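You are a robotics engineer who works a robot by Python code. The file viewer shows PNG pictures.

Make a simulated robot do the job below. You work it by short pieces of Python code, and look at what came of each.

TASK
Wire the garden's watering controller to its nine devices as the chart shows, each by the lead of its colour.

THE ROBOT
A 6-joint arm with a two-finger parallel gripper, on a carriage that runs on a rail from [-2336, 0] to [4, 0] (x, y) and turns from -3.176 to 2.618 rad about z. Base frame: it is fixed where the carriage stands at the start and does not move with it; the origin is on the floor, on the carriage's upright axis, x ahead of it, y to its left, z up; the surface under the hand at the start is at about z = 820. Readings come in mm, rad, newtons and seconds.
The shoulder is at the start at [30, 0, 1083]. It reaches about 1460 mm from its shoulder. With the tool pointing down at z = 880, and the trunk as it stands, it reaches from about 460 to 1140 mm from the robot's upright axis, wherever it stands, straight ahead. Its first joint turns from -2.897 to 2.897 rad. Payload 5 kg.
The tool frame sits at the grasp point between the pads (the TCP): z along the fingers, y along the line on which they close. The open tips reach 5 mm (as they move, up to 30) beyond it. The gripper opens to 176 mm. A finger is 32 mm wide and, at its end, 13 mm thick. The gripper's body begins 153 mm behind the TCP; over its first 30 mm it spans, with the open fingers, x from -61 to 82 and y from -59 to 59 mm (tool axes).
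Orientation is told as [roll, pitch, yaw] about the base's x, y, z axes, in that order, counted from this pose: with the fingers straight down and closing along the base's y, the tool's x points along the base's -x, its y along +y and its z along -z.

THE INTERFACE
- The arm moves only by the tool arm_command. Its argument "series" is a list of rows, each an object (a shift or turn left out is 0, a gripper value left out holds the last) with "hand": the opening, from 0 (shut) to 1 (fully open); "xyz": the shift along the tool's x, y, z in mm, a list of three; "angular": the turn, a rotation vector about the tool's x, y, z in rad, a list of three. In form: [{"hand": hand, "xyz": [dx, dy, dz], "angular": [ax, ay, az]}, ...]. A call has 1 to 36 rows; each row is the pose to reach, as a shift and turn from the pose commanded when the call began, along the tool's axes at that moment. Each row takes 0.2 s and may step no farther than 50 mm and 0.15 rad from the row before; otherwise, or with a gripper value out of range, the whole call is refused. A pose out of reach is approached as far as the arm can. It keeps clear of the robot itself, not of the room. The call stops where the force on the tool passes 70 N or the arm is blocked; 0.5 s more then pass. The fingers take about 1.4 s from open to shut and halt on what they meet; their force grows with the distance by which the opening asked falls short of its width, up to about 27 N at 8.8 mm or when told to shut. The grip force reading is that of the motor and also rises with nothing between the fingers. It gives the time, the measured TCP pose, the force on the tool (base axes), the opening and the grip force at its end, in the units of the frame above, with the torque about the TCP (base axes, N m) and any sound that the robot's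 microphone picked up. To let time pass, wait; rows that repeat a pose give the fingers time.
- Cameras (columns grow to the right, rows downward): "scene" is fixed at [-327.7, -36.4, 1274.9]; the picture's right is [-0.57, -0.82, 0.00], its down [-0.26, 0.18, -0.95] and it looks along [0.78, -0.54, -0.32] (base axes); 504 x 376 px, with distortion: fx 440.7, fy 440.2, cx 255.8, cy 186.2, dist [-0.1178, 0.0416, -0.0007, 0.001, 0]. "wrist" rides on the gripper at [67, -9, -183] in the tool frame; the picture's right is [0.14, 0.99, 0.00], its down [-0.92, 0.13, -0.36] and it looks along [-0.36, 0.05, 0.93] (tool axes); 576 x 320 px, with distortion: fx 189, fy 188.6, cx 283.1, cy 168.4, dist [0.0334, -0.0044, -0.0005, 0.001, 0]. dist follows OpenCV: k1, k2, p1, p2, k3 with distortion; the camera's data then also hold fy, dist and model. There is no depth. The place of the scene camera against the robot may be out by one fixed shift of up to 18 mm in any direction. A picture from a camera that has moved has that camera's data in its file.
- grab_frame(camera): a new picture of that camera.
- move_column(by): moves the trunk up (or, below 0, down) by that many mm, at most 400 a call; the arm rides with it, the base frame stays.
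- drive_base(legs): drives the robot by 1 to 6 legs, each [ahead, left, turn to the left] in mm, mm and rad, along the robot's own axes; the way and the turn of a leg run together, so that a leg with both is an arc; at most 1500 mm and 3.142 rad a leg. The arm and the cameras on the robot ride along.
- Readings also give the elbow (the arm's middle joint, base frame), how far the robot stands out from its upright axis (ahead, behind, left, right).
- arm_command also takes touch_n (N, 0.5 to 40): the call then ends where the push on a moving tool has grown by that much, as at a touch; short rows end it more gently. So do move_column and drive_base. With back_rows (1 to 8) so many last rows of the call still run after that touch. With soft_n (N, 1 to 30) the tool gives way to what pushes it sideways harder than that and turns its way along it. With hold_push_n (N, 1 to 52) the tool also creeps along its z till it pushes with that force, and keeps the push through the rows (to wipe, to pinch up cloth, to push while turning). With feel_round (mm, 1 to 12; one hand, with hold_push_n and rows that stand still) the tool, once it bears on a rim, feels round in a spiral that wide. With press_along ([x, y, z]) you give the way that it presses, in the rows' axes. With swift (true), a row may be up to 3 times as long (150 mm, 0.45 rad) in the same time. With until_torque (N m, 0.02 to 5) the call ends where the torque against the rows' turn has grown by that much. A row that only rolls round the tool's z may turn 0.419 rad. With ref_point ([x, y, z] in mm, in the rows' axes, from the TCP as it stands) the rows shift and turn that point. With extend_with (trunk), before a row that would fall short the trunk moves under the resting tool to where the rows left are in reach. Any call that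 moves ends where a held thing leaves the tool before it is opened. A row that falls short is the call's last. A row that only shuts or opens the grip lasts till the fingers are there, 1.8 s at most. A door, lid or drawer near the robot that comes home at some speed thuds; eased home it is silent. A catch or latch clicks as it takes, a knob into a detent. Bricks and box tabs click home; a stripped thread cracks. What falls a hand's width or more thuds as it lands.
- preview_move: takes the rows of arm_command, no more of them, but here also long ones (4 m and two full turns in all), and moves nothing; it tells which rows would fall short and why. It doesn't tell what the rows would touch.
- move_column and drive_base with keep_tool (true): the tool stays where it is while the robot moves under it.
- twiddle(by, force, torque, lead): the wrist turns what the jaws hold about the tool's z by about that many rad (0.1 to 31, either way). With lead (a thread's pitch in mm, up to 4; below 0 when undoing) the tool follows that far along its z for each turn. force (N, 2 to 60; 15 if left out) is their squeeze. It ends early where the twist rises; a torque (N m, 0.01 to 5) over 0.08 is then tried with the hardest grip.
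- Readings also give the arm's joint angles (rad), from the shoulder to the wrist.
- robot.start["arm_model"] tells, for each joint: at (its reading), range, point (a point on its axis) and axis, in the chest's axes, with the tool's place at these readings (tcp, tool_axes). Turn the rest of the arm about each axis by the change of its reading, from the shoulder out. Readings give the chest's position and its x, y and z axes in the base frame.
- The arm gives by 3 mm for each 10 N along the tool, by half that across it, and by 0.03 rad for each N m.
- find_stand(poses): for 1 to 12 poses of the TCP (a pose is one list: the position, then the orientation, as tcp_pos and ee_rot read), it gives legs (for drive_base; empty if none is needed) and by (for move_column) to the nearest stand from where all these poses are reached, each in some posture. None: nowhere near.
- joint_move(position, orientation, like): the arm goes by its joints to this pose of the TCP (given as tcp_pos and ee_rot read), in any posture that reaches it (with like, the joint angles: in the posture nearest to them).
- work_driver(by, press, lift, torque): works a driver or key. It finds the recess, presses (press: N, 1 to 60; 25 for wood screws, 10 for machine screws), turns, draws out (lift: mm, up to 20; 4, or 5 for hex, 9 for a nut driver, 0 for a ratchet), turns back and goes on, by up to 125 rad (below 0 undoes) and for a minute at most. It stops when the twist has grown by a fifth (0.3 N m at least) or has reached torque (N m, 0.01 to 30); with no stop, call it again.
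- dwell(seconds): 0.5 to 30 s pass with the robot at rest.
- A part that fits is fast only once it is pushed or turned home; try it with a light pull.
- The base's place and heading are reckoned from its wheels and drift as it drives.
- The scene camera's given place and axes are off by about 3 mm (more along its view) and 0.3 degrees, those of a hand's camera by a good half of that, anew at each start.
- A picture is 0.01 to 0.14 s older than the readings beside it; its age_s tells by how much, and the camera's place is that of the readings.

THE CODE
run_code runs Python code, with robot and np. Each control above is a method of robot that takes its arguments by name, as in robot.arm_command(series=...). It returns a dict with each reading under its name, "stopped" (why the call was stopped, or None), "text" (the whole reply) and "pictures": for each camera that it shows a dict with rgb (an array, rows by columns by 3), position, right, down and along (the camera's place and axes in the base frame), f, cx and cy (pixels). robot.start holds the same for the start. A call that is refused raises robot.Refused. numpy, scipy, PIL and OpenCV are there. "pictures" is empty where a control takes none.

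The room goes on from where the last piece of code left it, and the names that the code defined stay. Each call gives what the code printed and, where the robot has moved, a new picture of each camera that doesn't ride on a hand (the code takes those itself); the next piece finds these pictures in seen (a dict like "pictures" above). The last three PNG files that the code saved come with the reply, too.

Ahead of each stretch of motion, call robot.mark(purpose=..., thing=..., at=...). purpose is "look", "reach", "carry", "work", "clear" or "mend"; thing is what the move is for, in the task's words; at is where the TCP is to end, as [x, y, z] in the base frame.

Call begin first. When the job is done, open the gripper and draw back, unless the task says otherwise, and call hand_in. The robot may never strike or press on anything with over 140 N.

Request:
begin()

```text
The code runs in /workdir/runs/start0.
clock: 0.0
tcp_pos: [476.2, -609.8, 1182.1]
ee_rot: [-0.002, 0.0, 0.001]
force: [0.6, 1.3, 0.6]
torque: [0.02, 0.01, 0.03]
finger_gap: 176.1
grasp_force: 0.1
joint angles: [0.939, 0.417, 0.0, 1.555, 0.0, 1.169, -0.939]
elbow: [207.5, -245.7, 1657.1]
trunk travel left (down, up): [-50.0, 300.0]
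robot x, y, heading: [-3.1, -0.2, -0.002]
stands out: [542.0, 2566.0, 340.0, 729.0]
chest position: [-0.9, 0.5, 1083.6]
chest axes: [[1.0, 0.0, 0.0], [0.0, 1.0, 0.0], [0.0, 0.0, 1.0]]
at 0 s; pictures: scene
```

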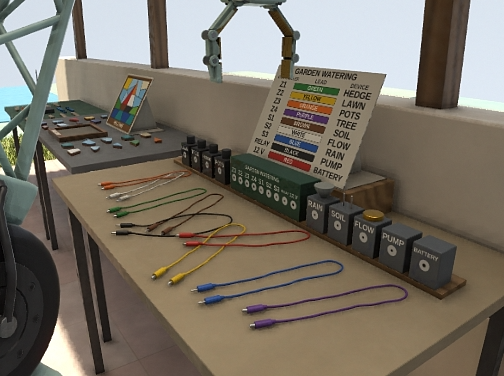

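```python
import cv2, os, json
from PIL import Image
s=robot.start
for k,v in s.items():
    if k!='pictures': print(k, v)
for c,p in s['pictures'].items():
    print(c,{k:v for k,v in p.items() if k!='rgb'})
def save(rgb,name,sc=1):
    im=Image.fromarray(rgb.astype(np.uint8))
    if sc!=1: im=im.resize((int(im.width*sc),int(im.height*sc)),Image.LANCZOS)
    im.save(name)
r=robot.grab_frame(camera='wrist')
print(r.keys()); print(r['text'])
w0=r['pictures']['wrist']; print({k:v for k,v in w0.items() if k!='rgb'})
save(w0['rgb'],'w0.png',3)
sc0=robot.grab_frame(camera='scene')['pictures']['scene']
save(sc0['rgb'],'s0.png',3)
```

```text
stopped None
text clock: 0.0
tcp_pos: [476.2, -609.8, 1182.1]
ee_rot: [-0.002, 0.0, 0.001]
force: [0.6, 1.3, 0.6]
torque: [0.02, 0.01, 0.03]
finger_gap: 176.1
grasp_force: 0.1
joint angles: [0.939, 0.417, 0.0, 1.555, 0.0, 1.169, -0.939]
elbow: [207.5, -245.7, 1657.1]
trunk travel left (down, up): [-50.0, 300.0]
robot x, y, heading: [-3.1, -0.2, -0.002]
stands out: [542.0, 2566.0, 340.0, 729.0]
chest position: [-0.9, 0.5, 1083.6]
chest axes: [[1.0, 0.0, 0.0], [0.0, 1.0, 0.0], [0.0, 0.0, 1.0]]
clock 0.0
tcp_pos [476.2, -609.8, 1182.1]
ee_rot [-0.002, 0.0, 0.001]
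force [0.6, 1.3, 0.6]
torque [0.02, 0.01, 0.03]
finger_gap 176.1
grasp_force 0.1
joint angles [0.939, 0.417, 0.0, 1.555, 0.0, 1.169, -0.939]
elbow [207.5, -245.7, 1657.1]
trunk travel left (down, up) [-50.0, 300.0]
robot x, y, heading [-3.1, -0.2, -0.002]
stands out [542.0, 2566.0, 340.0, 729.0]
chest position [-0.9, 0.5, 1083.6]
chest axes [[1.0, 0.0, 0.0], [0.0, 1.0, 0.0], [0.0, 0.0, 1.0]]
arm_model {'at': [0.93811, 0.41801, 0.0, 1.55509, 0.0, 1.16867, -0.93811], 'range': [[-2.86234, 2.86234], [-1.46608, 2.05949], [0.0, 0.0], [0.03491, 2.56563], [-2.86234, 2.86234], [-2.00713, 2.00713], [-3.00197, 3.00197]], 'point': [[30.0, 0.0, -178.0], [30.0, 0.0, 0.0], [76.8, -63.8, 178.1], [210.2, -245.8, 575.4], [302.5, -371.7, 557.9], [476.6, -609.1, 432.7], [476.6, -609.1, 362.7]], 'axis': [[0.0, 0.0, -1.0], [0.8065, 0.5913, 0.0], [0.0, 0.0, 0.0], [0.8065, 0.5913, 0.0], [0.5441, -0.7421, -0.3915], [0.8065, 0.5913, 0.0], [-0.0001, 0.0, -1.0]], 'slides': [False, False, False, False, False, False, False], 'tcp': [476.6, -609.1, 99.7], 'tool_axes': [[-1.0, 0.0, 0.0001], [0.0, 1.0, 0.0], [-0.0001, 0.0, -1.0]]}
scene {'position': array([-327.7,  -36.4, 1274.9]), 'right': array([-0.5733, -0.8194,  0.    ]), 'down': array([-0.2634,  0.1843, -0.9469]), 'along': array([ 0.7759, -0.5428, -0.3215]), 'f': 440.7, 'cx': 255.8, 'cy': 186.2, 'fy': 440.2, 'dist': array([-0.1178,  0.0416, -0.0007,  0.001 ,  0.    ]), 'model': 'radial', 'age_s': 0.104}
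wrist {'position': array([ 409.7, -618.2, 1366.7]), 'right': array([-0.1376,  0.9905, -0.0014]), 'down': array([0.9228, 0.1287, 0.363 ]), 'along': array([ 0.3598,  0.0487, -0.9317]), 'f': 189.0, 'cx': 283.1, 'cy': 168.4, 'fy': 188.6, 'dist': array([ 0.0334, -0.0044, -0.0005,  0.001 ,  0.    ]), 'model': 'radial', 'age_s': 0.023}
dict_keys(['stopped', 'text', 'taken', 'pictures'])
taken
{'position': array([ 409.7, -618.2, 1366.7]), 'right': array([-0.1376,  0.9905, -0.0014]), 'down': array([0.9228, 0.1287, 0.363 ]), 'along': array([ 0.3598,  0.0487, -0.9317]), 'f': 189.0, 'cx': 283.1, 'cy': 168.4, 'fy': 188.6, 'dist': array([ 0.0334, -0.0044, -0.0005,  0.001 ,  0.    ]), 'model': 'radial', 'age_s': 0.023}
at 0 s; pictures: w0.png, s0.png
```

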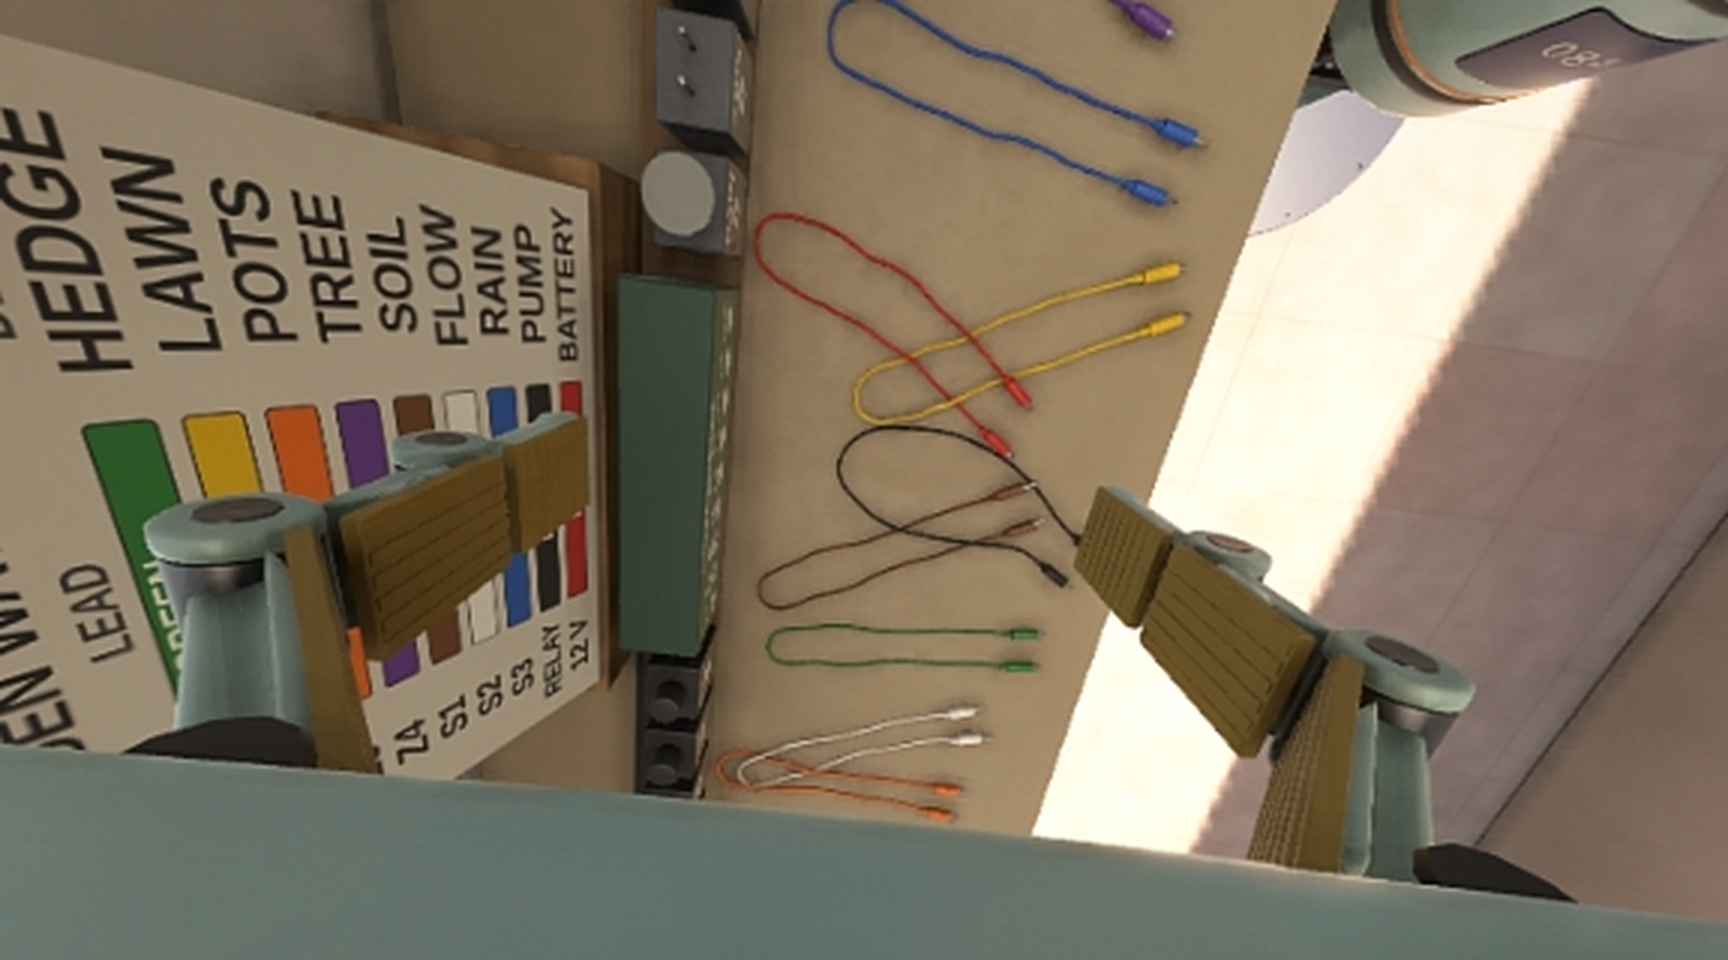

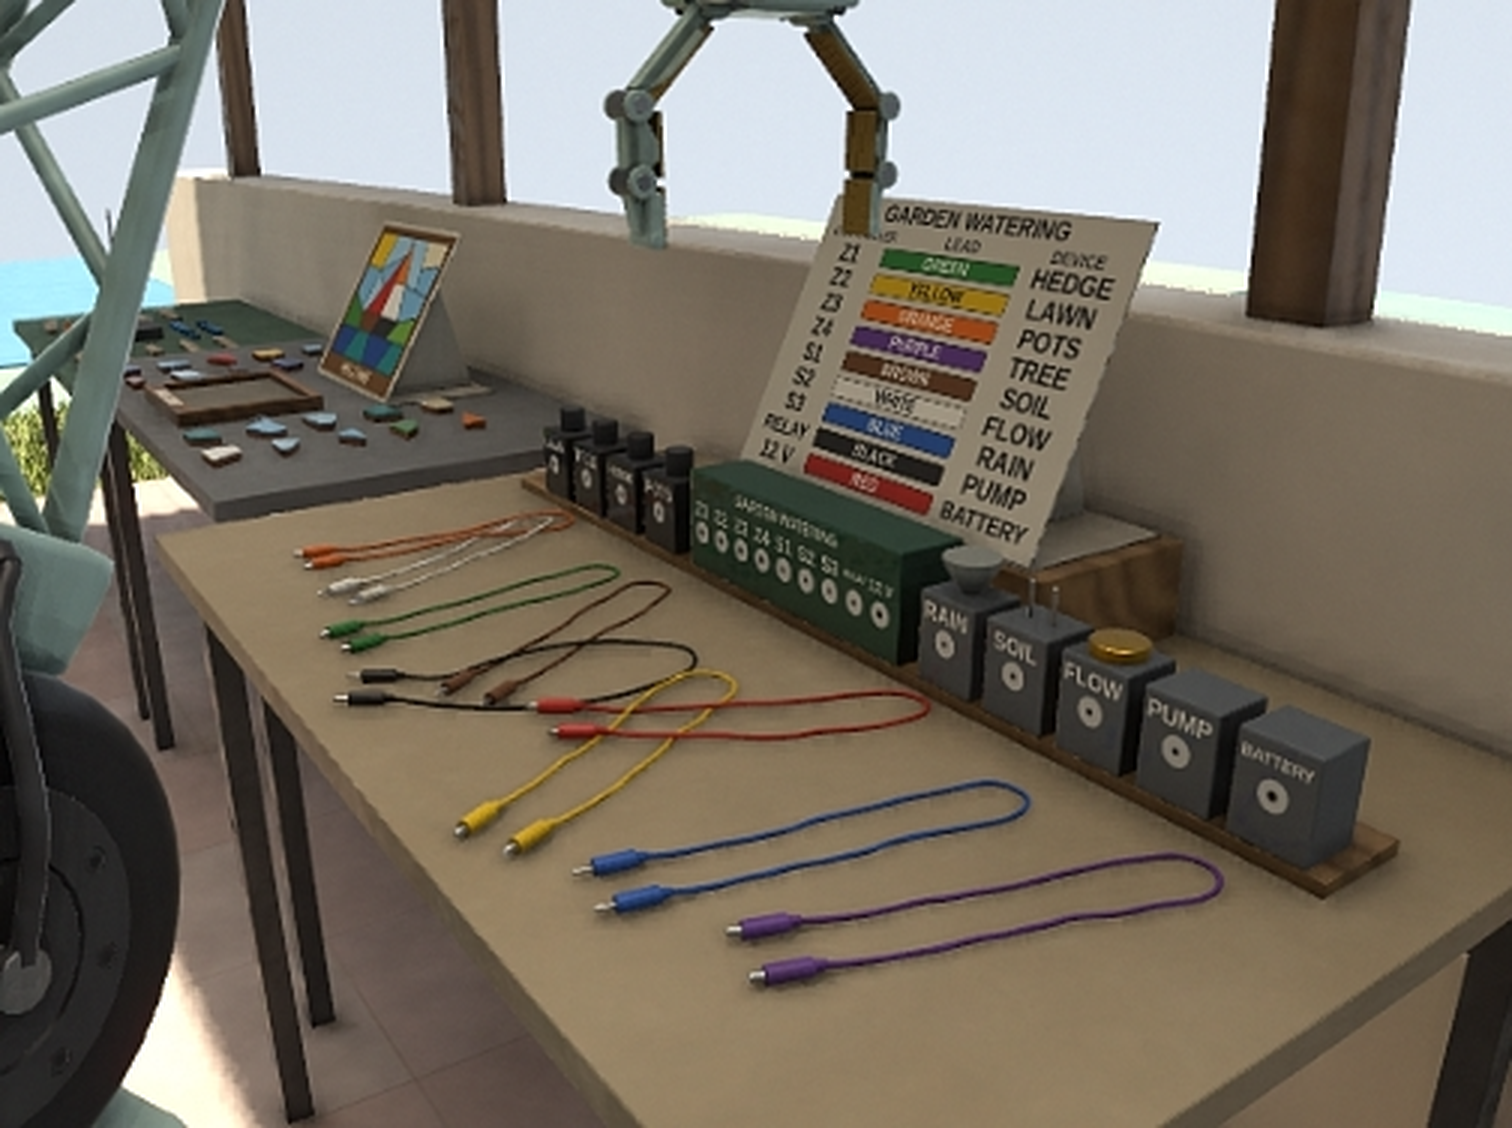

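```python
from scipy.spatial.transform import Rotation as Rot
def K_of(p): return np.array([[p['f'],0,p['cx']],[0,p['fy'],p['cy']],[0,0,1.]])
def Rc(p): return np.stack([p['right'],p['down'],p['along']])
def proj(p,X):
    X=np.atleast_2d(np.asarray(X,float))
    c=(X-p['position'])@Rc(p).T
    x=c[:,0]/c[:,2]; y=c[:,1]/c[:,2]
    k1,k2,p1,p2,k3=p['dist']; r2=x*x+y*y
    d=1+k1*r2+k2*r2**2+k3*r2**3
    xd=x*d+2*p1*x*y+p2*(r2+2*x*x); yd=y*d+p1*(r2+2*y*y)+2*p2*x*y
    uv=np.stack([p['f']*xd+p['cx'],p['fy']*yd+p['cy']],1)
    uv[(c[:,2]<=0)|(r2>5)]=-1e4
    return uv
def ray(p,uv):
    uv=np.asarray(uv,float).reshape(-1,1,2)
    n=cv2.undistortPointsIter(uv,K_of(p),np.asarray(p['dist']),None,None,(3,100,1e-9)).reshape(-1,2)
    d=np.c_[n,np.ones(len(n))]@Rc(p)
    return d/np.linalg.norm(d,axis=1,keepdims=True)
def hit(p,uv,ax,val):
    d=ray(p,uv); t=(val-p['position'][ax])/d[:,ax]
    return p['position']+d*t[:,None]
def ortho(p,o,u,v,nu,nv,res,interp=cv2.INTER_CUBIC):
    U,V=np.meshgrid(np.arange(int(nu/res))*res,np.arange(int(nv/res))*res)
    X=np.asarray(o,float)+U[...,None]*np.asarray(u,float)+V[...,None]*np.asarray(v,float)
    uv=proj(p,X.reshape(-1,3)).reshape(U.shape+(2,)).astype(np.float32)
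    return cv2.remap(p['rgb'].astype(np.uint8),uv[...,0],uv[...,1],interp)
def top(p,x0,x1,y0,y1,z,res,grid=50):
    # viewed from the robot: x decreasing to the right, y increasing downward
    im=ortho(p,[x1,y0,z],[-1,0,0],[0,1,0],x1-x0,y1-y0,res).copy()
    if grid:
        ov=im.copy()
        for x in np.arange(np.ceil(x0/grid)*grid,x1,grid):
            c=int(round((x1-x)/res)); cv2.line(ov,(c,0),(c,im.shape[0]),(255,255,255),1); cv2.putText(im,str(int(x)),(c+2,12),0,0.4,(0,255,255),1);cv2.putText(ov,str(int(x)),(c+2,12),0,0.4,(0,255,255),1)
        for y in np.arange(np.ceil(y0/grid)*grid,y1,grid):
            c=int(round((y-y0)/res)); cv2.line(ov,(0,c),(im.shape[1],c),(255,255,255),1); cv2.putText(im,str(int(y)),(2,c-2),0,0.4,(0,255,255),1); cv2.putText(ov,str(int(y)),(2,c-2),0,0.4,(0,255,255),1)
        im=cv2.addWeighted(im,0.75,ov,0.25,0)
    return im
fr=[robot.grab_frame(camera='scene')['pictures']['scene']['rgb'].astype(float) for i in range(12)]
print(np.std(fr,0).mean())
sc0['rgb']=np.mean(fr,0).round().astype(np.uint8)
fr=[robot.grab_frame(camera='wrist')['pictures']['wrist']['rgb'].astype(float) for i in range(12)]
print(np.std(fr,0).mean())
w0['rgb']=np.mean(fr,0).round().astype(np.uint8)
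save(top(sc0,-50,1150,-850,-200,825,0.75),'a.png')
save(top(w0,-50,1150,-850,-200,825,0.75),'b.png')
save(sc0['rgb'][120:310,160:480],'c.png',5)
```

```text
0.7784611780697752
5.154357652555037
at 0 s; pictures: a.png, b.png, c.png
```

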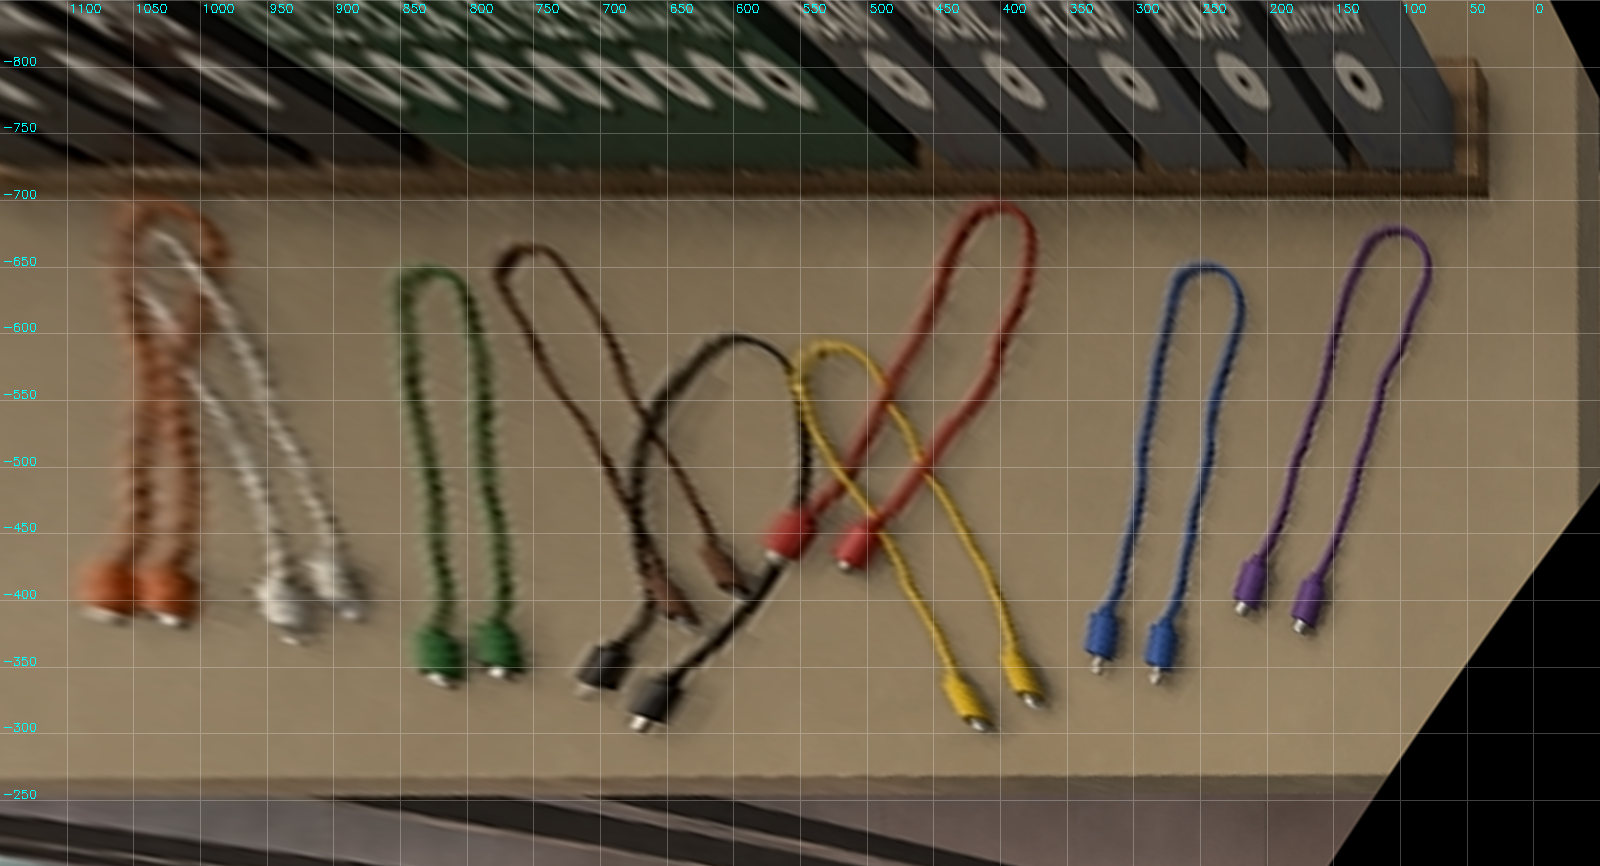

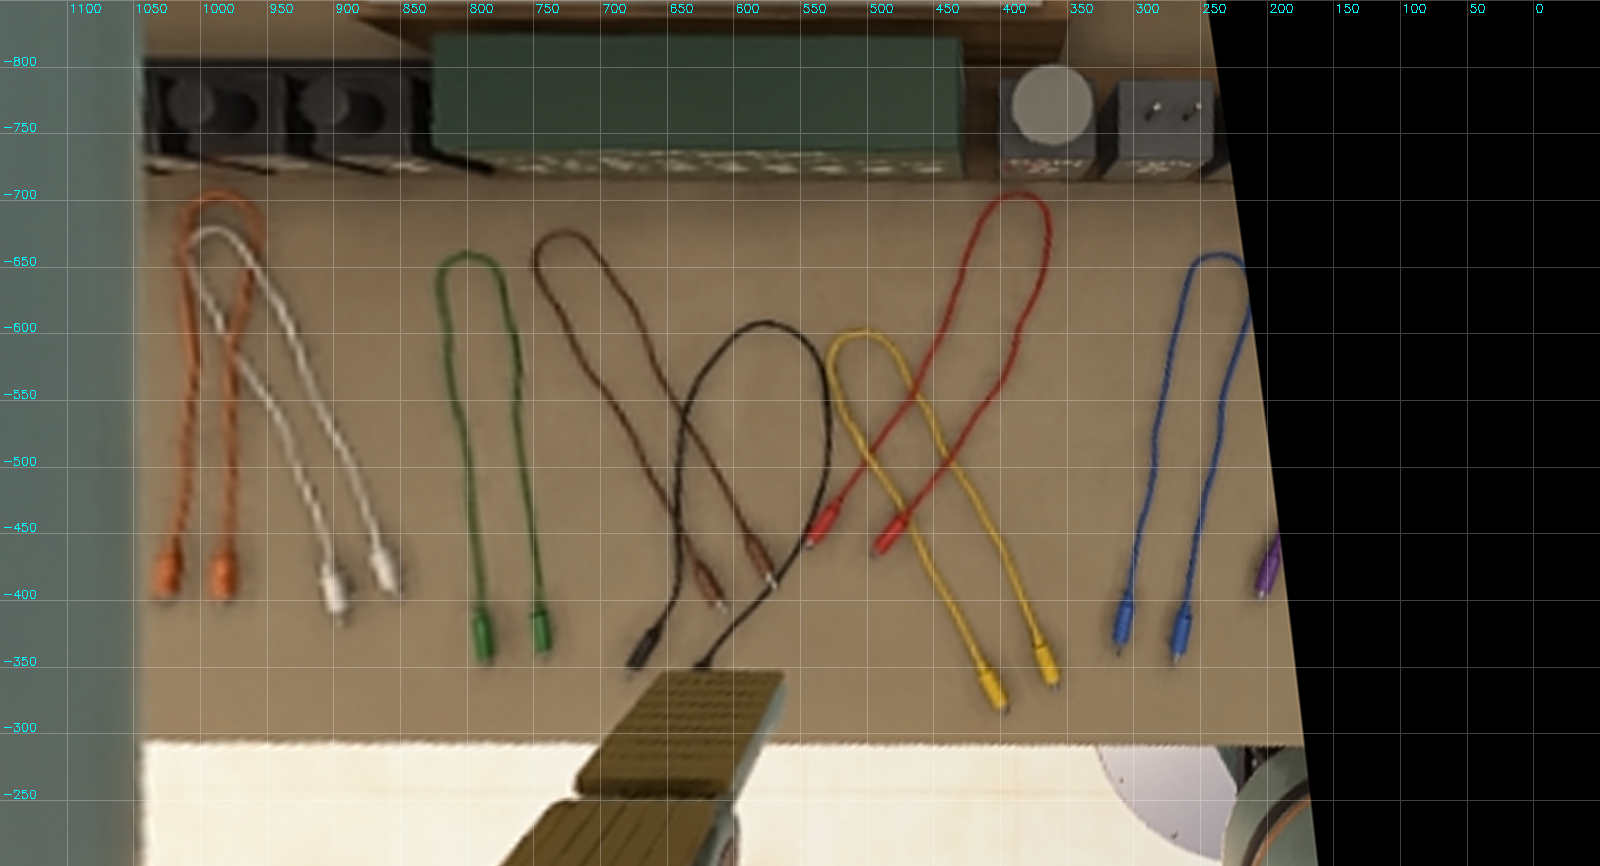

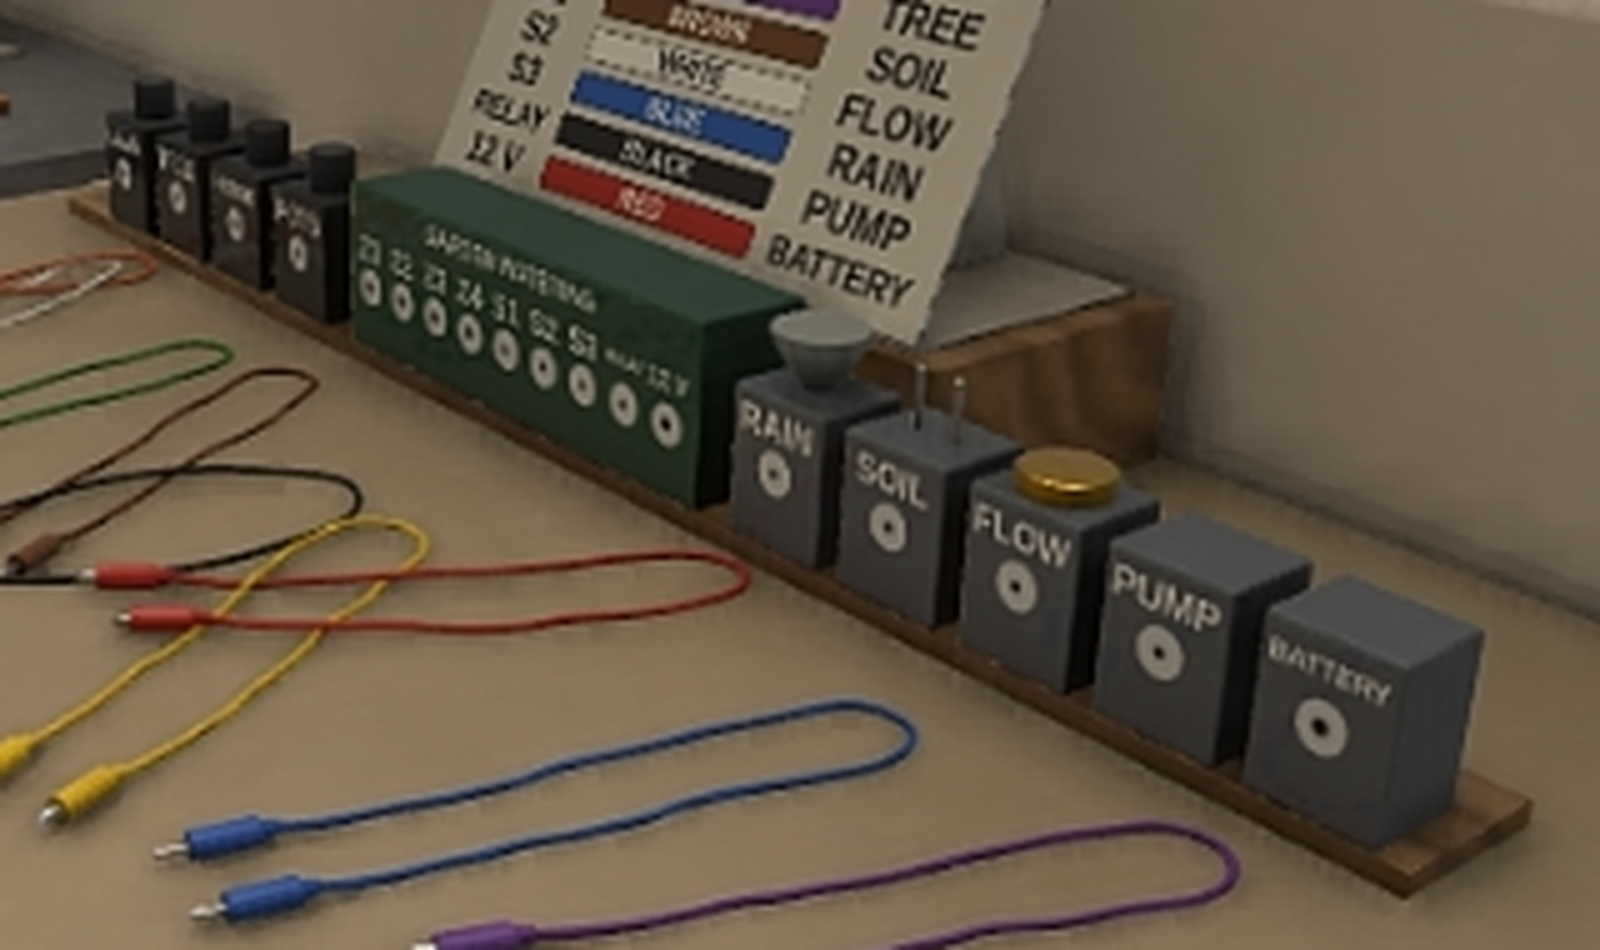

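```python
def crop(p,u0,v0,u1,v1,sc,name,pts=None,gain=1.0):
    rgb=p['rgb'] if isinstance(p,dict) else p
    im=cv2.resize(np.clip(rgb[v0:v1,u0:u1].astype(float)*gain,0,255).astype(np.uint8),None,fx=sc,fy=sc,interpolation=cv2.INTER_CUBIC).copy()
    if pts is not None:
        for q in np.atleast_2d(pts):
            c=(int(round((q[0]-u0+.5)*sc-.5)),int(round((q[1]-v0+.5)*sc-.5)))
            cv2.drawMarker(im,c,(0,255,255),cv2.MARKER_CROSS,9,1)
    if name: save(im,name)
    return im
crop(sc0,90,160,320,300,7,'a.png',gain=1.3)
crop(w0,230,50,400,290,5,'b.png',gain=1.3)
im=ortho(sc0,[1250,-705,980],[-1,0,0],[0,0,-1],1250,170,0.7)
save(np.clip(im*1.5,0,255),'c.png')
```

```text
at 0 s; pictures: a.png, b.png, c.png
```

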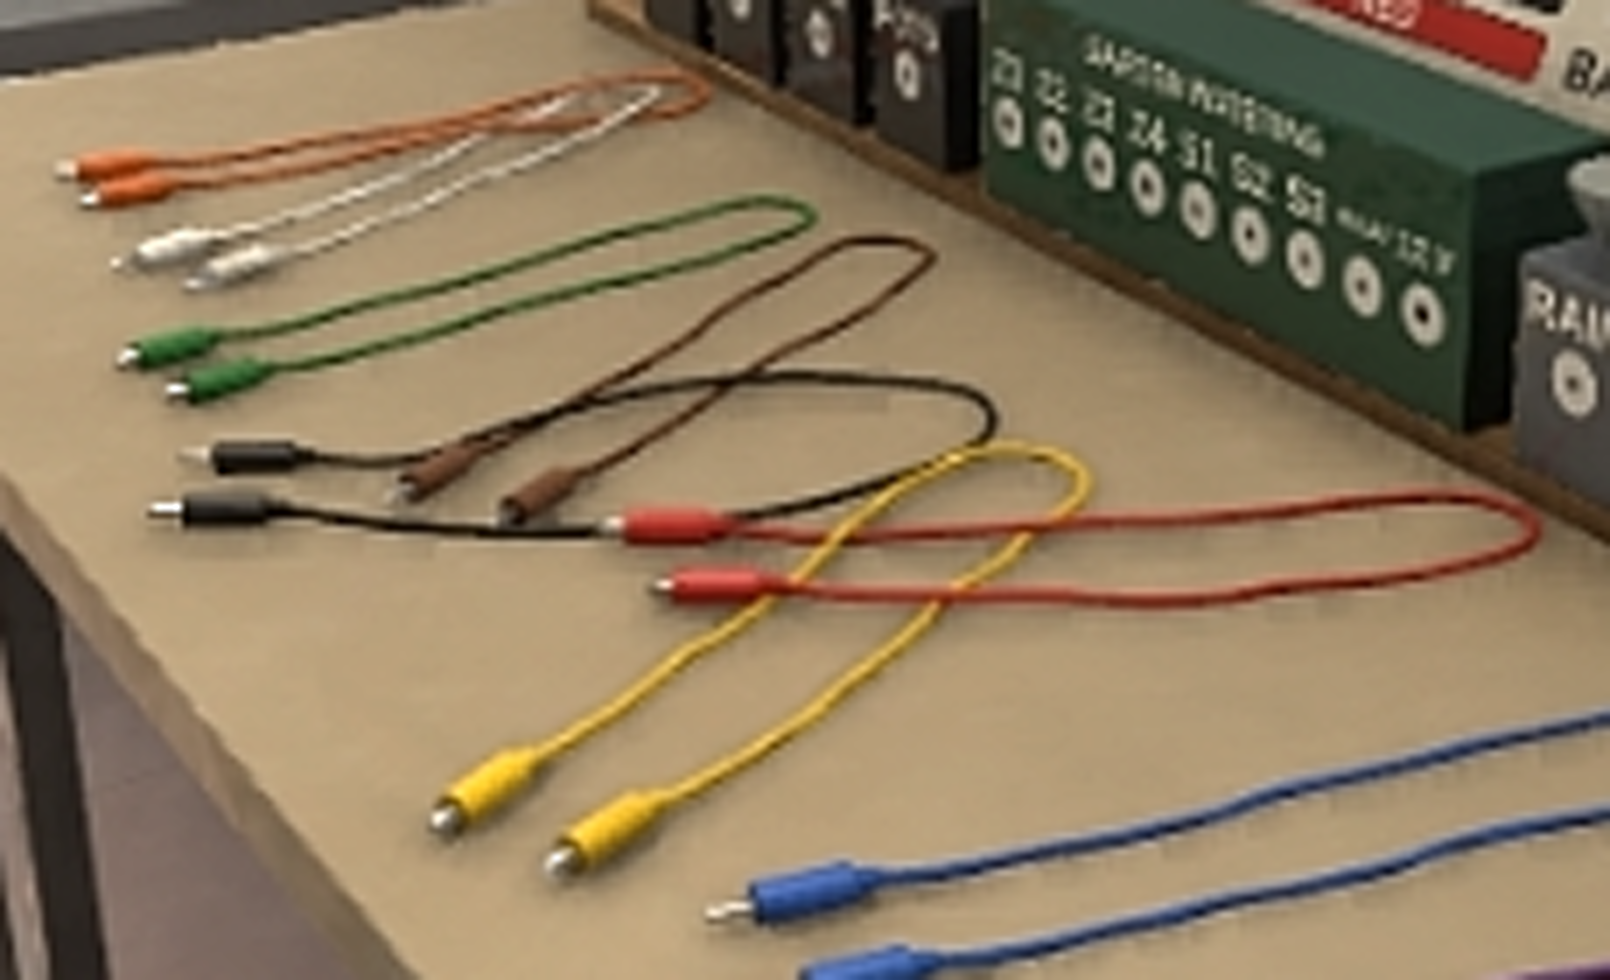

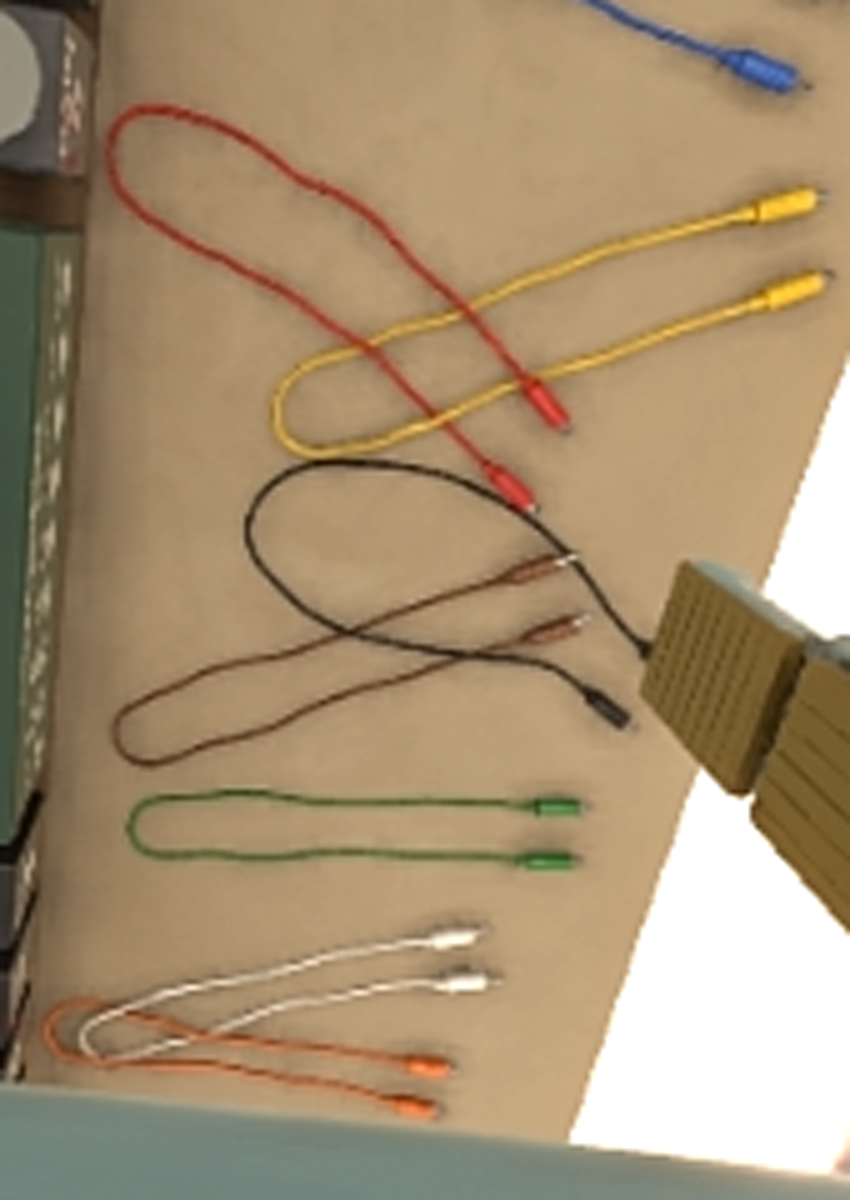

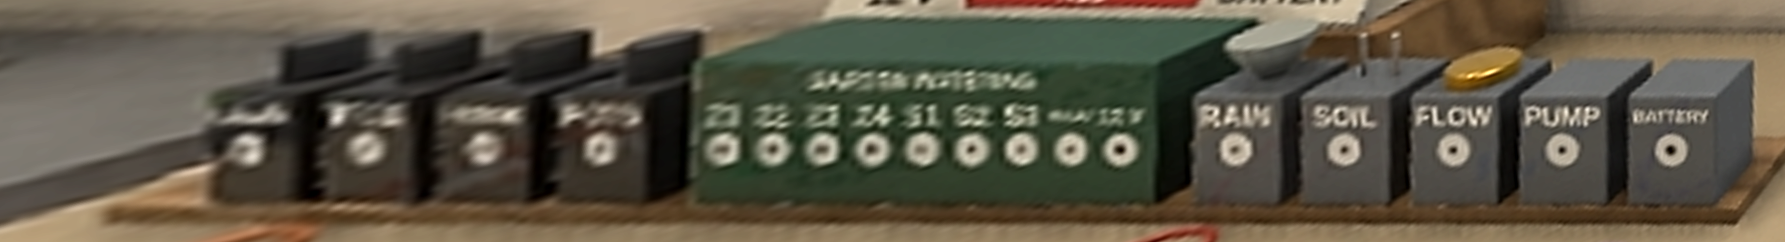

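```python
from scipy.optimize import least_squares
# plug body centres (from enlarged crops)
def fromcrop(q,u0,v0,sc): return np.array([(q[0]+.5)/sc-.5+u0,(q[1]+.5)/sc-.5+v0])
S={'o1':(108,165),'o2':(132,190),'w1':(168,250),'w2':(238,266),'g1':(170,345),'g2':(222,380),'k1':(250,457),'n1':(440,473),'n2':(535,495),'r1':(667,525),'r2':(715,585),'y1':(487,787),'y2':(605,830),'b1':(803,892)}
W={'o1':(417,1105),'o2':(428,1066),'w1':(464,982),'w2':(457,938),'g1':(551,860),'g2':(561,807),'k1':(610,709),'n1':(556,628),'n2':(537,569),'r1':(514,488),'r2':(549,405),'y1':(797,289),'y2':(789,204),'b1':(768,71)}
ks=list(S)
su=np.array([fromcrop(S[k],90,160,7) for k in ks]); wu=np.array([fromcrop(W[k],230,50,5) for k in ks])
Pw=hit(w0,wu,2,827)
def shifted(p,d):
    q=dict(p); q['position']=p['position']+np.asarray(d[:3])
    if len(d)>3:
        Rm=Rot.from_rotvec(d[3:6]).as_matrix()
        for k in('right','down','along'): q[k]=Rm@p[k]
    return q
f=lambda d:np.r_[(proj(shifted(sc0,d),Pw)-su).ravel()/0.3,d[3:]/0.004,d[:3]/12]
o=least_squares(f,np.zeros(6)); print(o.x.round(4),np.abs(o.fun[:-6]).mean()*.3)
SD=o.x; scc=shifted(sc0,SD)
for k,P in zip(ks,Pw): print(k,P.round(1))
print('k2',hit(scc,fromcrop((222,510),90,160,7),2,827),hit(scc,fromcrop((250,457),90,160,7),2,827))
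# sockets
names=['LAWN','TREE','HEDGE','POTS','Z1','Z2','Z3','Z4','S1','S2','S3','RELAY','12V','RAIN','SOIL','FLOW','PUMP','BATTERY']
sp=[(124,175),(178,198),(235,222),(299,253),(371,287),(402,302),(435,317),(469,334),(505,350),(542,367),(582,385),(623,405),(666,425),(774,473),(888,527),(1015,586),(1159,653),(1320,727)]
spu=np.array([fromcrop(q,160,120,5) for q in sp])
for y in(-705,-710,-715):
    print(y); print(hit(scc,spu,1,y)[:,[0,2]].round(1).T)
print(hit(w0,fromcrop((60,270),230,50,5),2,872))
m=robot.start['arm_model']
def fk(q):
    T=np.eye(4)
    pts=[]
    for i in range(7):
        a=np.array(m['axis'][i]); p=np.array(m['point'][i])
        pts.append((T@np.r_[p,1])[:3])
        if np.linalg.norm(a)==0: continue
        Rm=Rot.from_rotvec(a/np.linalg.norm(a)*(q[i]-m['at'][i])).as_matrix()
        A=np.eye(4);A[:3,:3]=Rm;A[:3,3]=p-Rm@p
        T=T@A
    E=np.eye(4);E[:3,:3]=np.array(m['tool_axes']).T;E[:3,3]=m['tcp']
    return T@E,np.array(pts)
for e in(0.035,0.3,2.565):
    q=list(m['at']);q[3]=e
    print(e,np.linalg.norm(fk(q)[1][5]-fk(q)[1][1]))
```

```text
[ 3.96480e+00 -1.15442e+01 -8.07110e+00 -1.40000e-03  3.70000e-03
 -8.90000e-03] 0.29337974632314767
o1 [1020.1 -418.6  827. ]
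o2 [ 980.2 -417.8  827. ]
w1 [ 897.8 -407.7  827. ]
w2 [ 859.7 -420.8  827. ]
g1 [ 785.2 -371.1  827. ]
g2 [ 742.7 -374.8  827. ]
k1 [ 666.3 -362.2  827. ]
n1 [ 615.9 -410.   827. ]
n2 [ 579.5 -430.9  827. ]
r1 [ 532.1 -456.3  827. ]
r2 [ 482.3 -448.1  827. ]
y1 [ 404.4 -332.7  827. ]
y2 [ 364.6 -351.4  827. ]
b1 [ 307.7 -382.7  827. ]
k2 [[ 628.82896067 -335.96846236  827.        ]] [[ 666.60077714 -359.5166036   827.        ]]
-705
[[1022.9  943.2  866.   786.9  705.8  673.2  639.9  607.   573.6  540.7
   506.7  473.4  440.   362.5  289.   215.7  141.5   67.8]
 [ 876.6  878.   879.4  878.3  877.8  877.3  877.4  876.6  876.9  876.9
   877.2  876.5  876.4  877.3  876.5  876.2  875.9  875.9]]
-710
[[1033.2  952.9  875.1  795.4  713.7  680.8  647.2  614.1  580.4  547.3
   513.   479.4  445.8  367.7  293.7  219.8  145.    70.7]
 [ 873.7  875.   876.5  875.4  874.8  874.3  874.4  873.6  874.   874.
   874.2  873.6  873.5  874.3  873.5  873.2  872.9  872.9]]
-715
[[1043.4  962.5  884.1  803.8  721.5  688.4  654.6  621.2  587.2  553.9
   519.3  485.5  451.6  372.9  298.4  223.9  148.6   73.7]
 [ 870.7  872.1  873.6  872.4  871.8  871.4  871.5  870.7  871.   871.
   871.2  870.6  870.5  871.3  870.6  870.3  869.9  870. ]]
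[[ 444.64723617 -717.4684643   872.        ]]
0.035 1121.3996182691687
0.3 1121.192700119615
2.565 439.7148059352563
at 0 s; pictures: none, as the robot has not moved
```

```python
from scipy.interpolate import CubicSpline, PchipInterpolator
D=np.pi/180
R0=np.diag([-1.,1,-1])
def Rrpy(e): return Rot.from_euler('xyz',e).as_matrix()@R0
def Rof(yaw,tilt,roll=0):
    # yaw: heading of the pin; tilt: fingers lean toward the pin; roll: about the pin (deg)
    return (Rot.from_euler('z',yaw*D)*Rot.from_euler('x',roll*D)*Rot.from_euler('y',-tilt*D)).as_matrix()@R0
def par_of(R):
    a=Rot.from_matrix(R@R0.T).as_euler('ZXY')/D
    return np.array([a[0],-a[2],a[1]])
class St: pass
G=St(); G.r=robot.start; G.p=np.array(robot.start['tcp_pos'],float); G.R=Rrpy(robot.start['ee_rot']); G.gap=176.
G.p=np.array([476.2,-609.8,1182.1]); G.R=Rof(0,0)
LOG=[]
def meas(r=None):
    r=r or G.r
    return np.array(r['tcp_pos'],float),Rrpy(r['ee_rot'])
def rows_of(poses):
    rows=[]
    for p,R,g in poses:
        rows.append({'hand':float(np.clip(g/176.,0,1)),'xyz':[float(v) for v in G.R.T@(p-G.p)],'angular':[float(v) for v in Rot.from_matrix(G.R.T@R).as_rotvec()]})
    return rows
def show(r,tag=''):
    p,R=meas(r)
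    print(tag,'t',r['clock'],'tcp',p,'ytr',par_of(R).round(2),'F',r['force'],'gap',r['finger_gap'],'gf',r['grasp_force'],'stop',r['stopped'],'| cmd-meas',(G.p-p).round(1))
    known=('clock','tcp_pos','ee_rot','force:','torque','finger_gap','grasp_force','joint angles','elbow','trunk travel','robot x','stands out','chest ')
    for l in r['text'].split('\n'):
        if l.strip() and not l.startswith(known): print('   >>',l)
def run(poses,tag='',**kw):
    r=robot.arm_command(series=rows_of(poses),**kw)
    G.r=r; LOG.append(r)
    if r['stopped'] or 'hold_push_n' in kw or 'soft_n' in kw:
        G.p,G.R=meas(r)
    else:
        G.p,G.R=poses[-1][0].copy(),poses[-1][1].copy()
    G.gap=poses[-1][2]
    show(r,tag); return r
def cur(): return np.r_[G.p,par_of(G.R),G.gap]
def path(wps,vmax=42,amax=0.135,nmin=2,ramp=2.5):
    # wps: [x,y,z,yaw,tilt,roll,gap]; flowing curve through them from the commanded pose
    W=np.array([cur()]+[np.array(w,float) for w in wps])
    dl=np.linalg.norm(np.diff(W[:,:3],axis=0),axis=1)/vmax
    da=np.linalg.norm(np.diff(W[:,3:6],axis=0),axis=1)*D/amax
    s=np.r_[0,np.cumsum(np.maximum(np.hypot(dl,da),1e-3))]
    f=PchipInterpolator(s,W) 
    u=np.linspace(0,s[-1],800); Q=f(u)
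    Rs=Rot.from_matrix(np.array([Rof(*q[3:6]) for q in Q]))
    c=np.maximum(np.linalg.norm(np.diff(Q[:,:3],axis=0),axis=1)/vmax,(Rs[:-1].inv()*Rs[1:]).magnitude()/amax)+1e-7
    c=np.r_[0,np.cumsum(c)]; L=c[-1]
    n=nmin
    while True:
        t=np.arange(n)+.5
        v=np.minimum(1,np.minimum(t,n-t)/ramp)
        if v.sum()>=L: break
        n+=1
    cc=np.cumsum(v)/v.sum()*L
    Q=f(np.interp(cc,c,u)); Q[-1]=W[-1]
    return [(q[:3].copy(),Rof(*q[3:6]),q[6]) for q in Q]
def wrist(n=10):
    ps=[robot.grab_frame(camera='wrist')['pictures']['wrist'] for i in range(n+1)][1:]
    p=dict(ps[-1]); p['rgb']=np.mean([q['rgb'].astype(float) for q in ps],0).round().astype(np.uint8)
    p['tcp'],p['R']=meas(); p['gap']=G.r['finger_gap']
    return p
def scene(n=3):
    ps=[robot.grab_frame(camera='scene')['pictures']['scene'] for i in range(n)]
    p=dict(ps[-1]); p['rgb']=np.mean([q['rgb'].astype(float) for q in ps],0).round().astype(np.uint8)
    return shifted(p,SD)
TILT=12
goal=np.array([629,-336,827.])-Rof(57,TILT)@[0,0,22]+[0,0,65]
P=path([[560,-470,1090,28,5,0,100],[*goal,57,TILT,0,34]])
print(len(P),goal)
print(robot.preview_move(series=rows_of(P))['text'])
robot.mark(purpose='reach',thing='black lead, first plug',at=list(goal))
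r=run(P)
w1=wrist(); save(w1['rgb'],'a.png',3)
s1=scene(); crop(s1,60,100,260,270,6,'b.png')
print(r['text'])
```

```text
13 [ 626.5087899  -339.83612715  913.51924722]
every row is in reach
 t 3.4 tcp [ 626.9 -340.8  915.3] ytr [56.87 11.97 -0.11] F [0.4, 0.6, -0.4] gap 39.1 gf 0.0 stop None | cmd-meas [-0.4  1.  -1.8]
   >> joints allow a turn about the tool's z of: [4.887, -1.047]
clock: 3.4
tcp_pos: [626.9, -340.8, 915.3]
ee_rot: [-0.002, -0.209, 0.993]
force: [0.4, 0.6, -0.4]
torque: [0.0, 0.04, -0.03]
finger_gap: 39.1
grasp_force: 0.0
joint angles: [0.618, 0.565, 0.0, 1.986, 0.361, 0.628, -1.909]
elbow: [345.8, -224.0, 1608.6]
joints allow a turn about the tool's z of: [4.887, -1.047]
trunk travel left (down, up): [-50.0, 300.0]
robot x, y, heading: [-3.1, -0.2, -0.002]
stands out: [680.0, 2566.0, 340.0, 468.0]
chest position: [-0.9, 0.5, 1083.6]
chest axes: [[1.0, 0.0001, 0.0], [-0.0001, 1.0, 0.0], [0.0, 0.0, 1.0]]
at 3 s; pictures: scene, a.png, b.png
```

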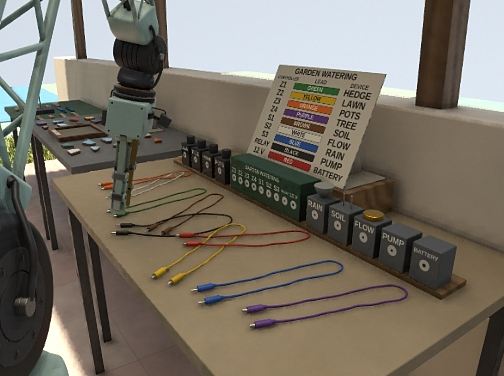

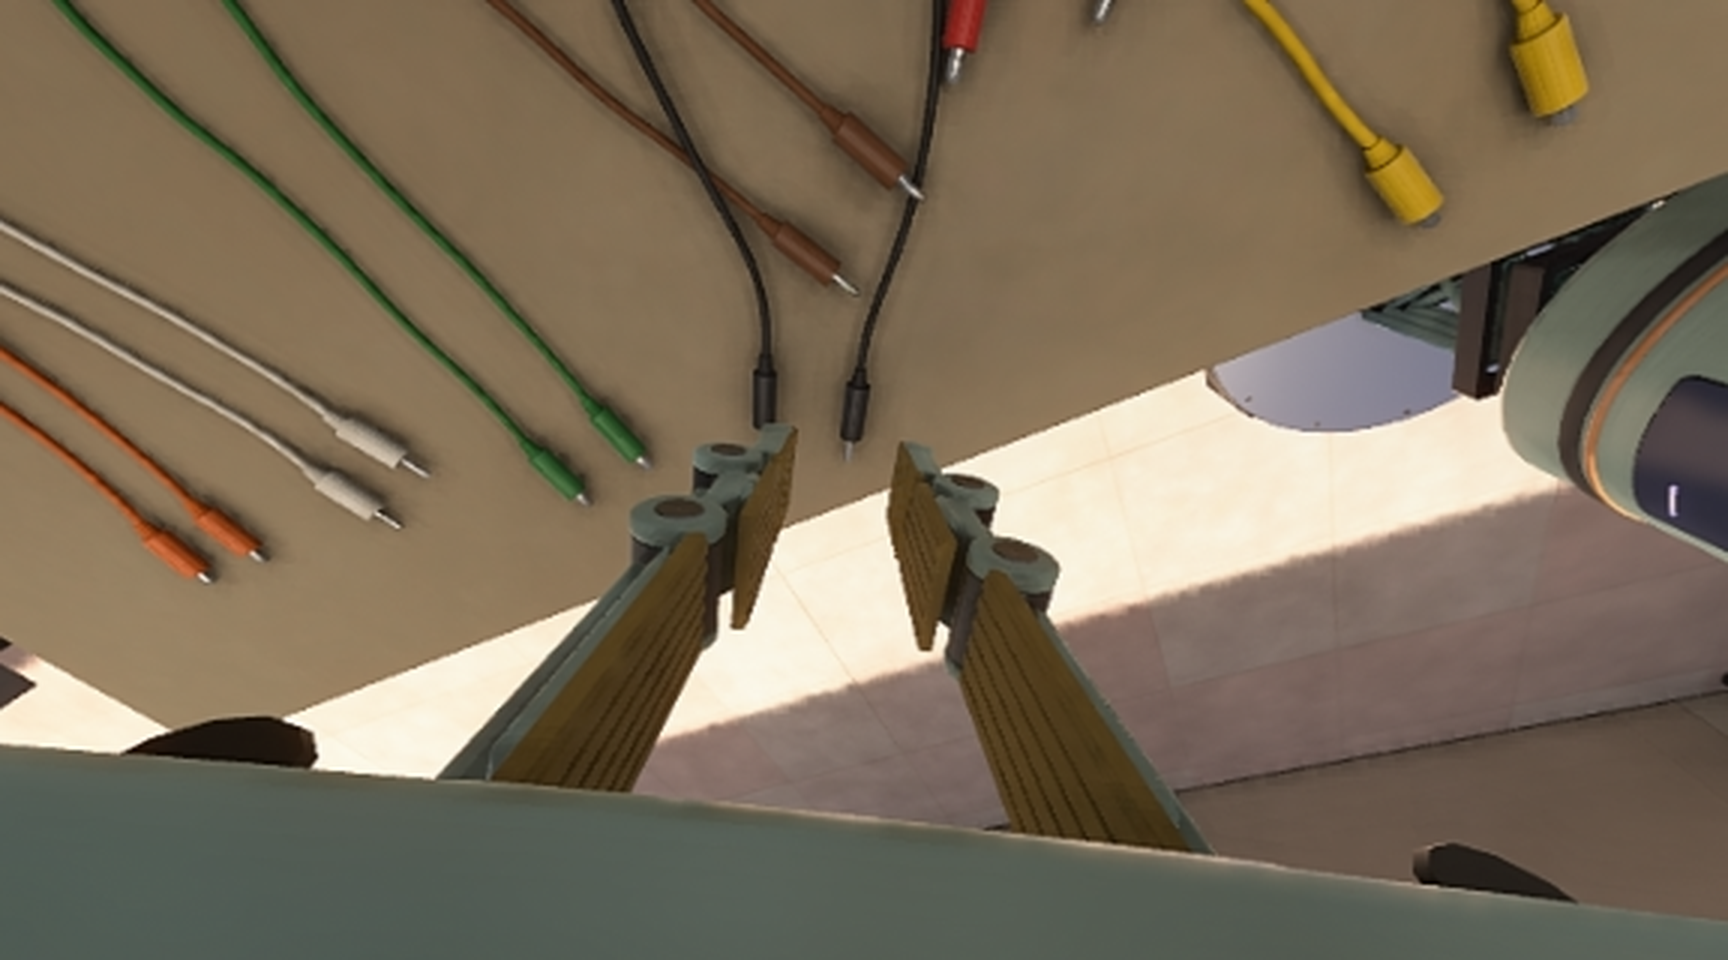

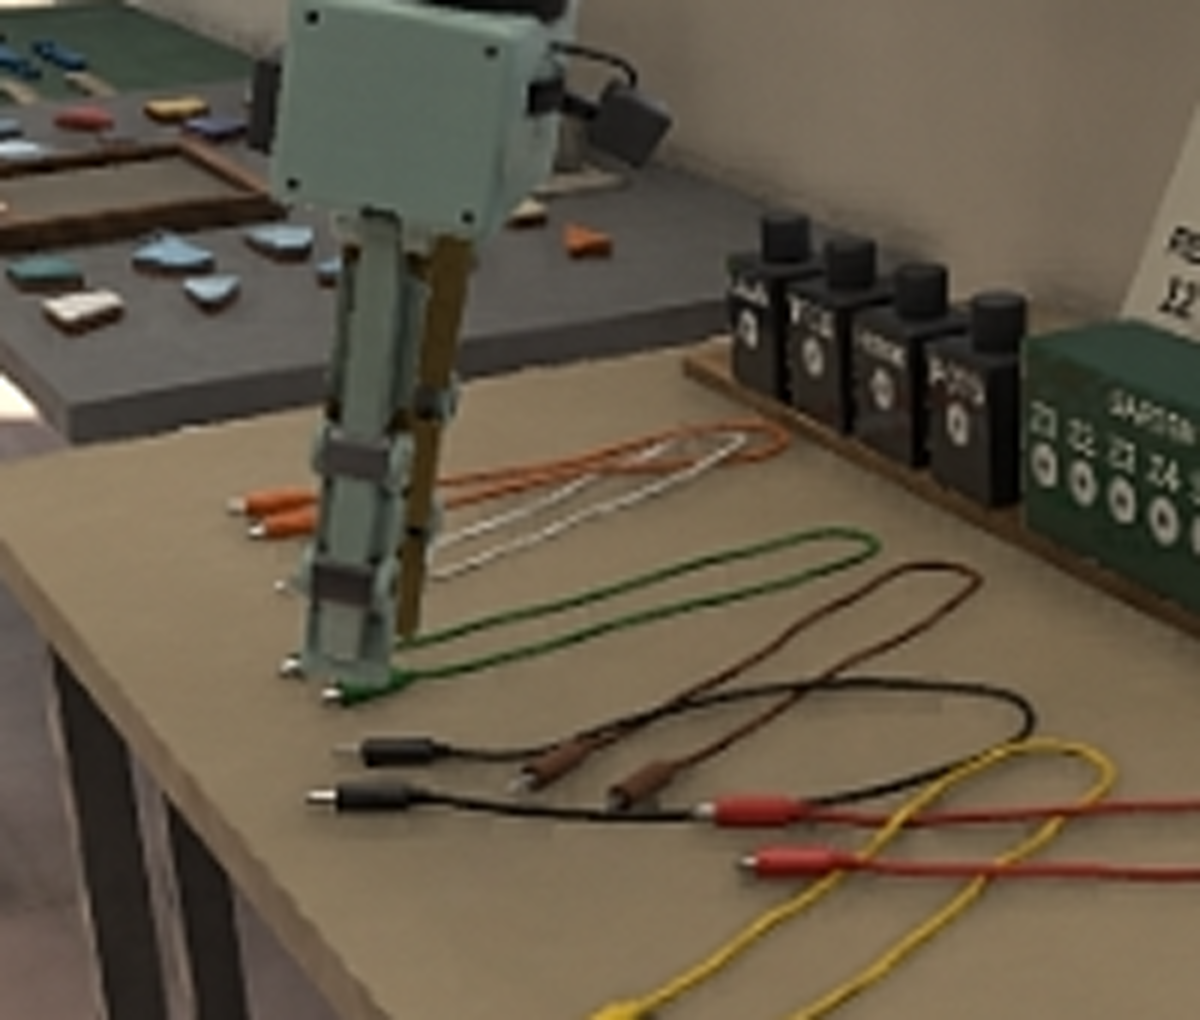

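```python
def tooltf(p):
    q=dict(p); q['position']=p['R'].T@(p['position']-p['tcp'])
    for k in('right','down','along'): q[k]=p['R'].T@p[k]
    return q
wt=tooltf(w1); print(wt['position'],wt['right'],wt['down'],wt['along'])
crop(w1,235,105,335,225,10,'a.png',gain=1.4)
save(np.clip(top(w1,500,700,-480,-290,827,0.2,10)*1.4,0,255),'b.png')
save(np.clip(top(w1,330,1070,-560,-280,827,0.45,50)*1.4,0,255),'c.png')
```

```text
[  66.01188891   -8.19506572 -182.55314684] [1.37635047e-01 9.90481599e-01 9.25525836e-04] [-0.92239497  0.1285444  -0.36419741] [-0.36085048  0.04931946  0.93134227]
at 3 s; pictures: a.png, b.png, c.png
```

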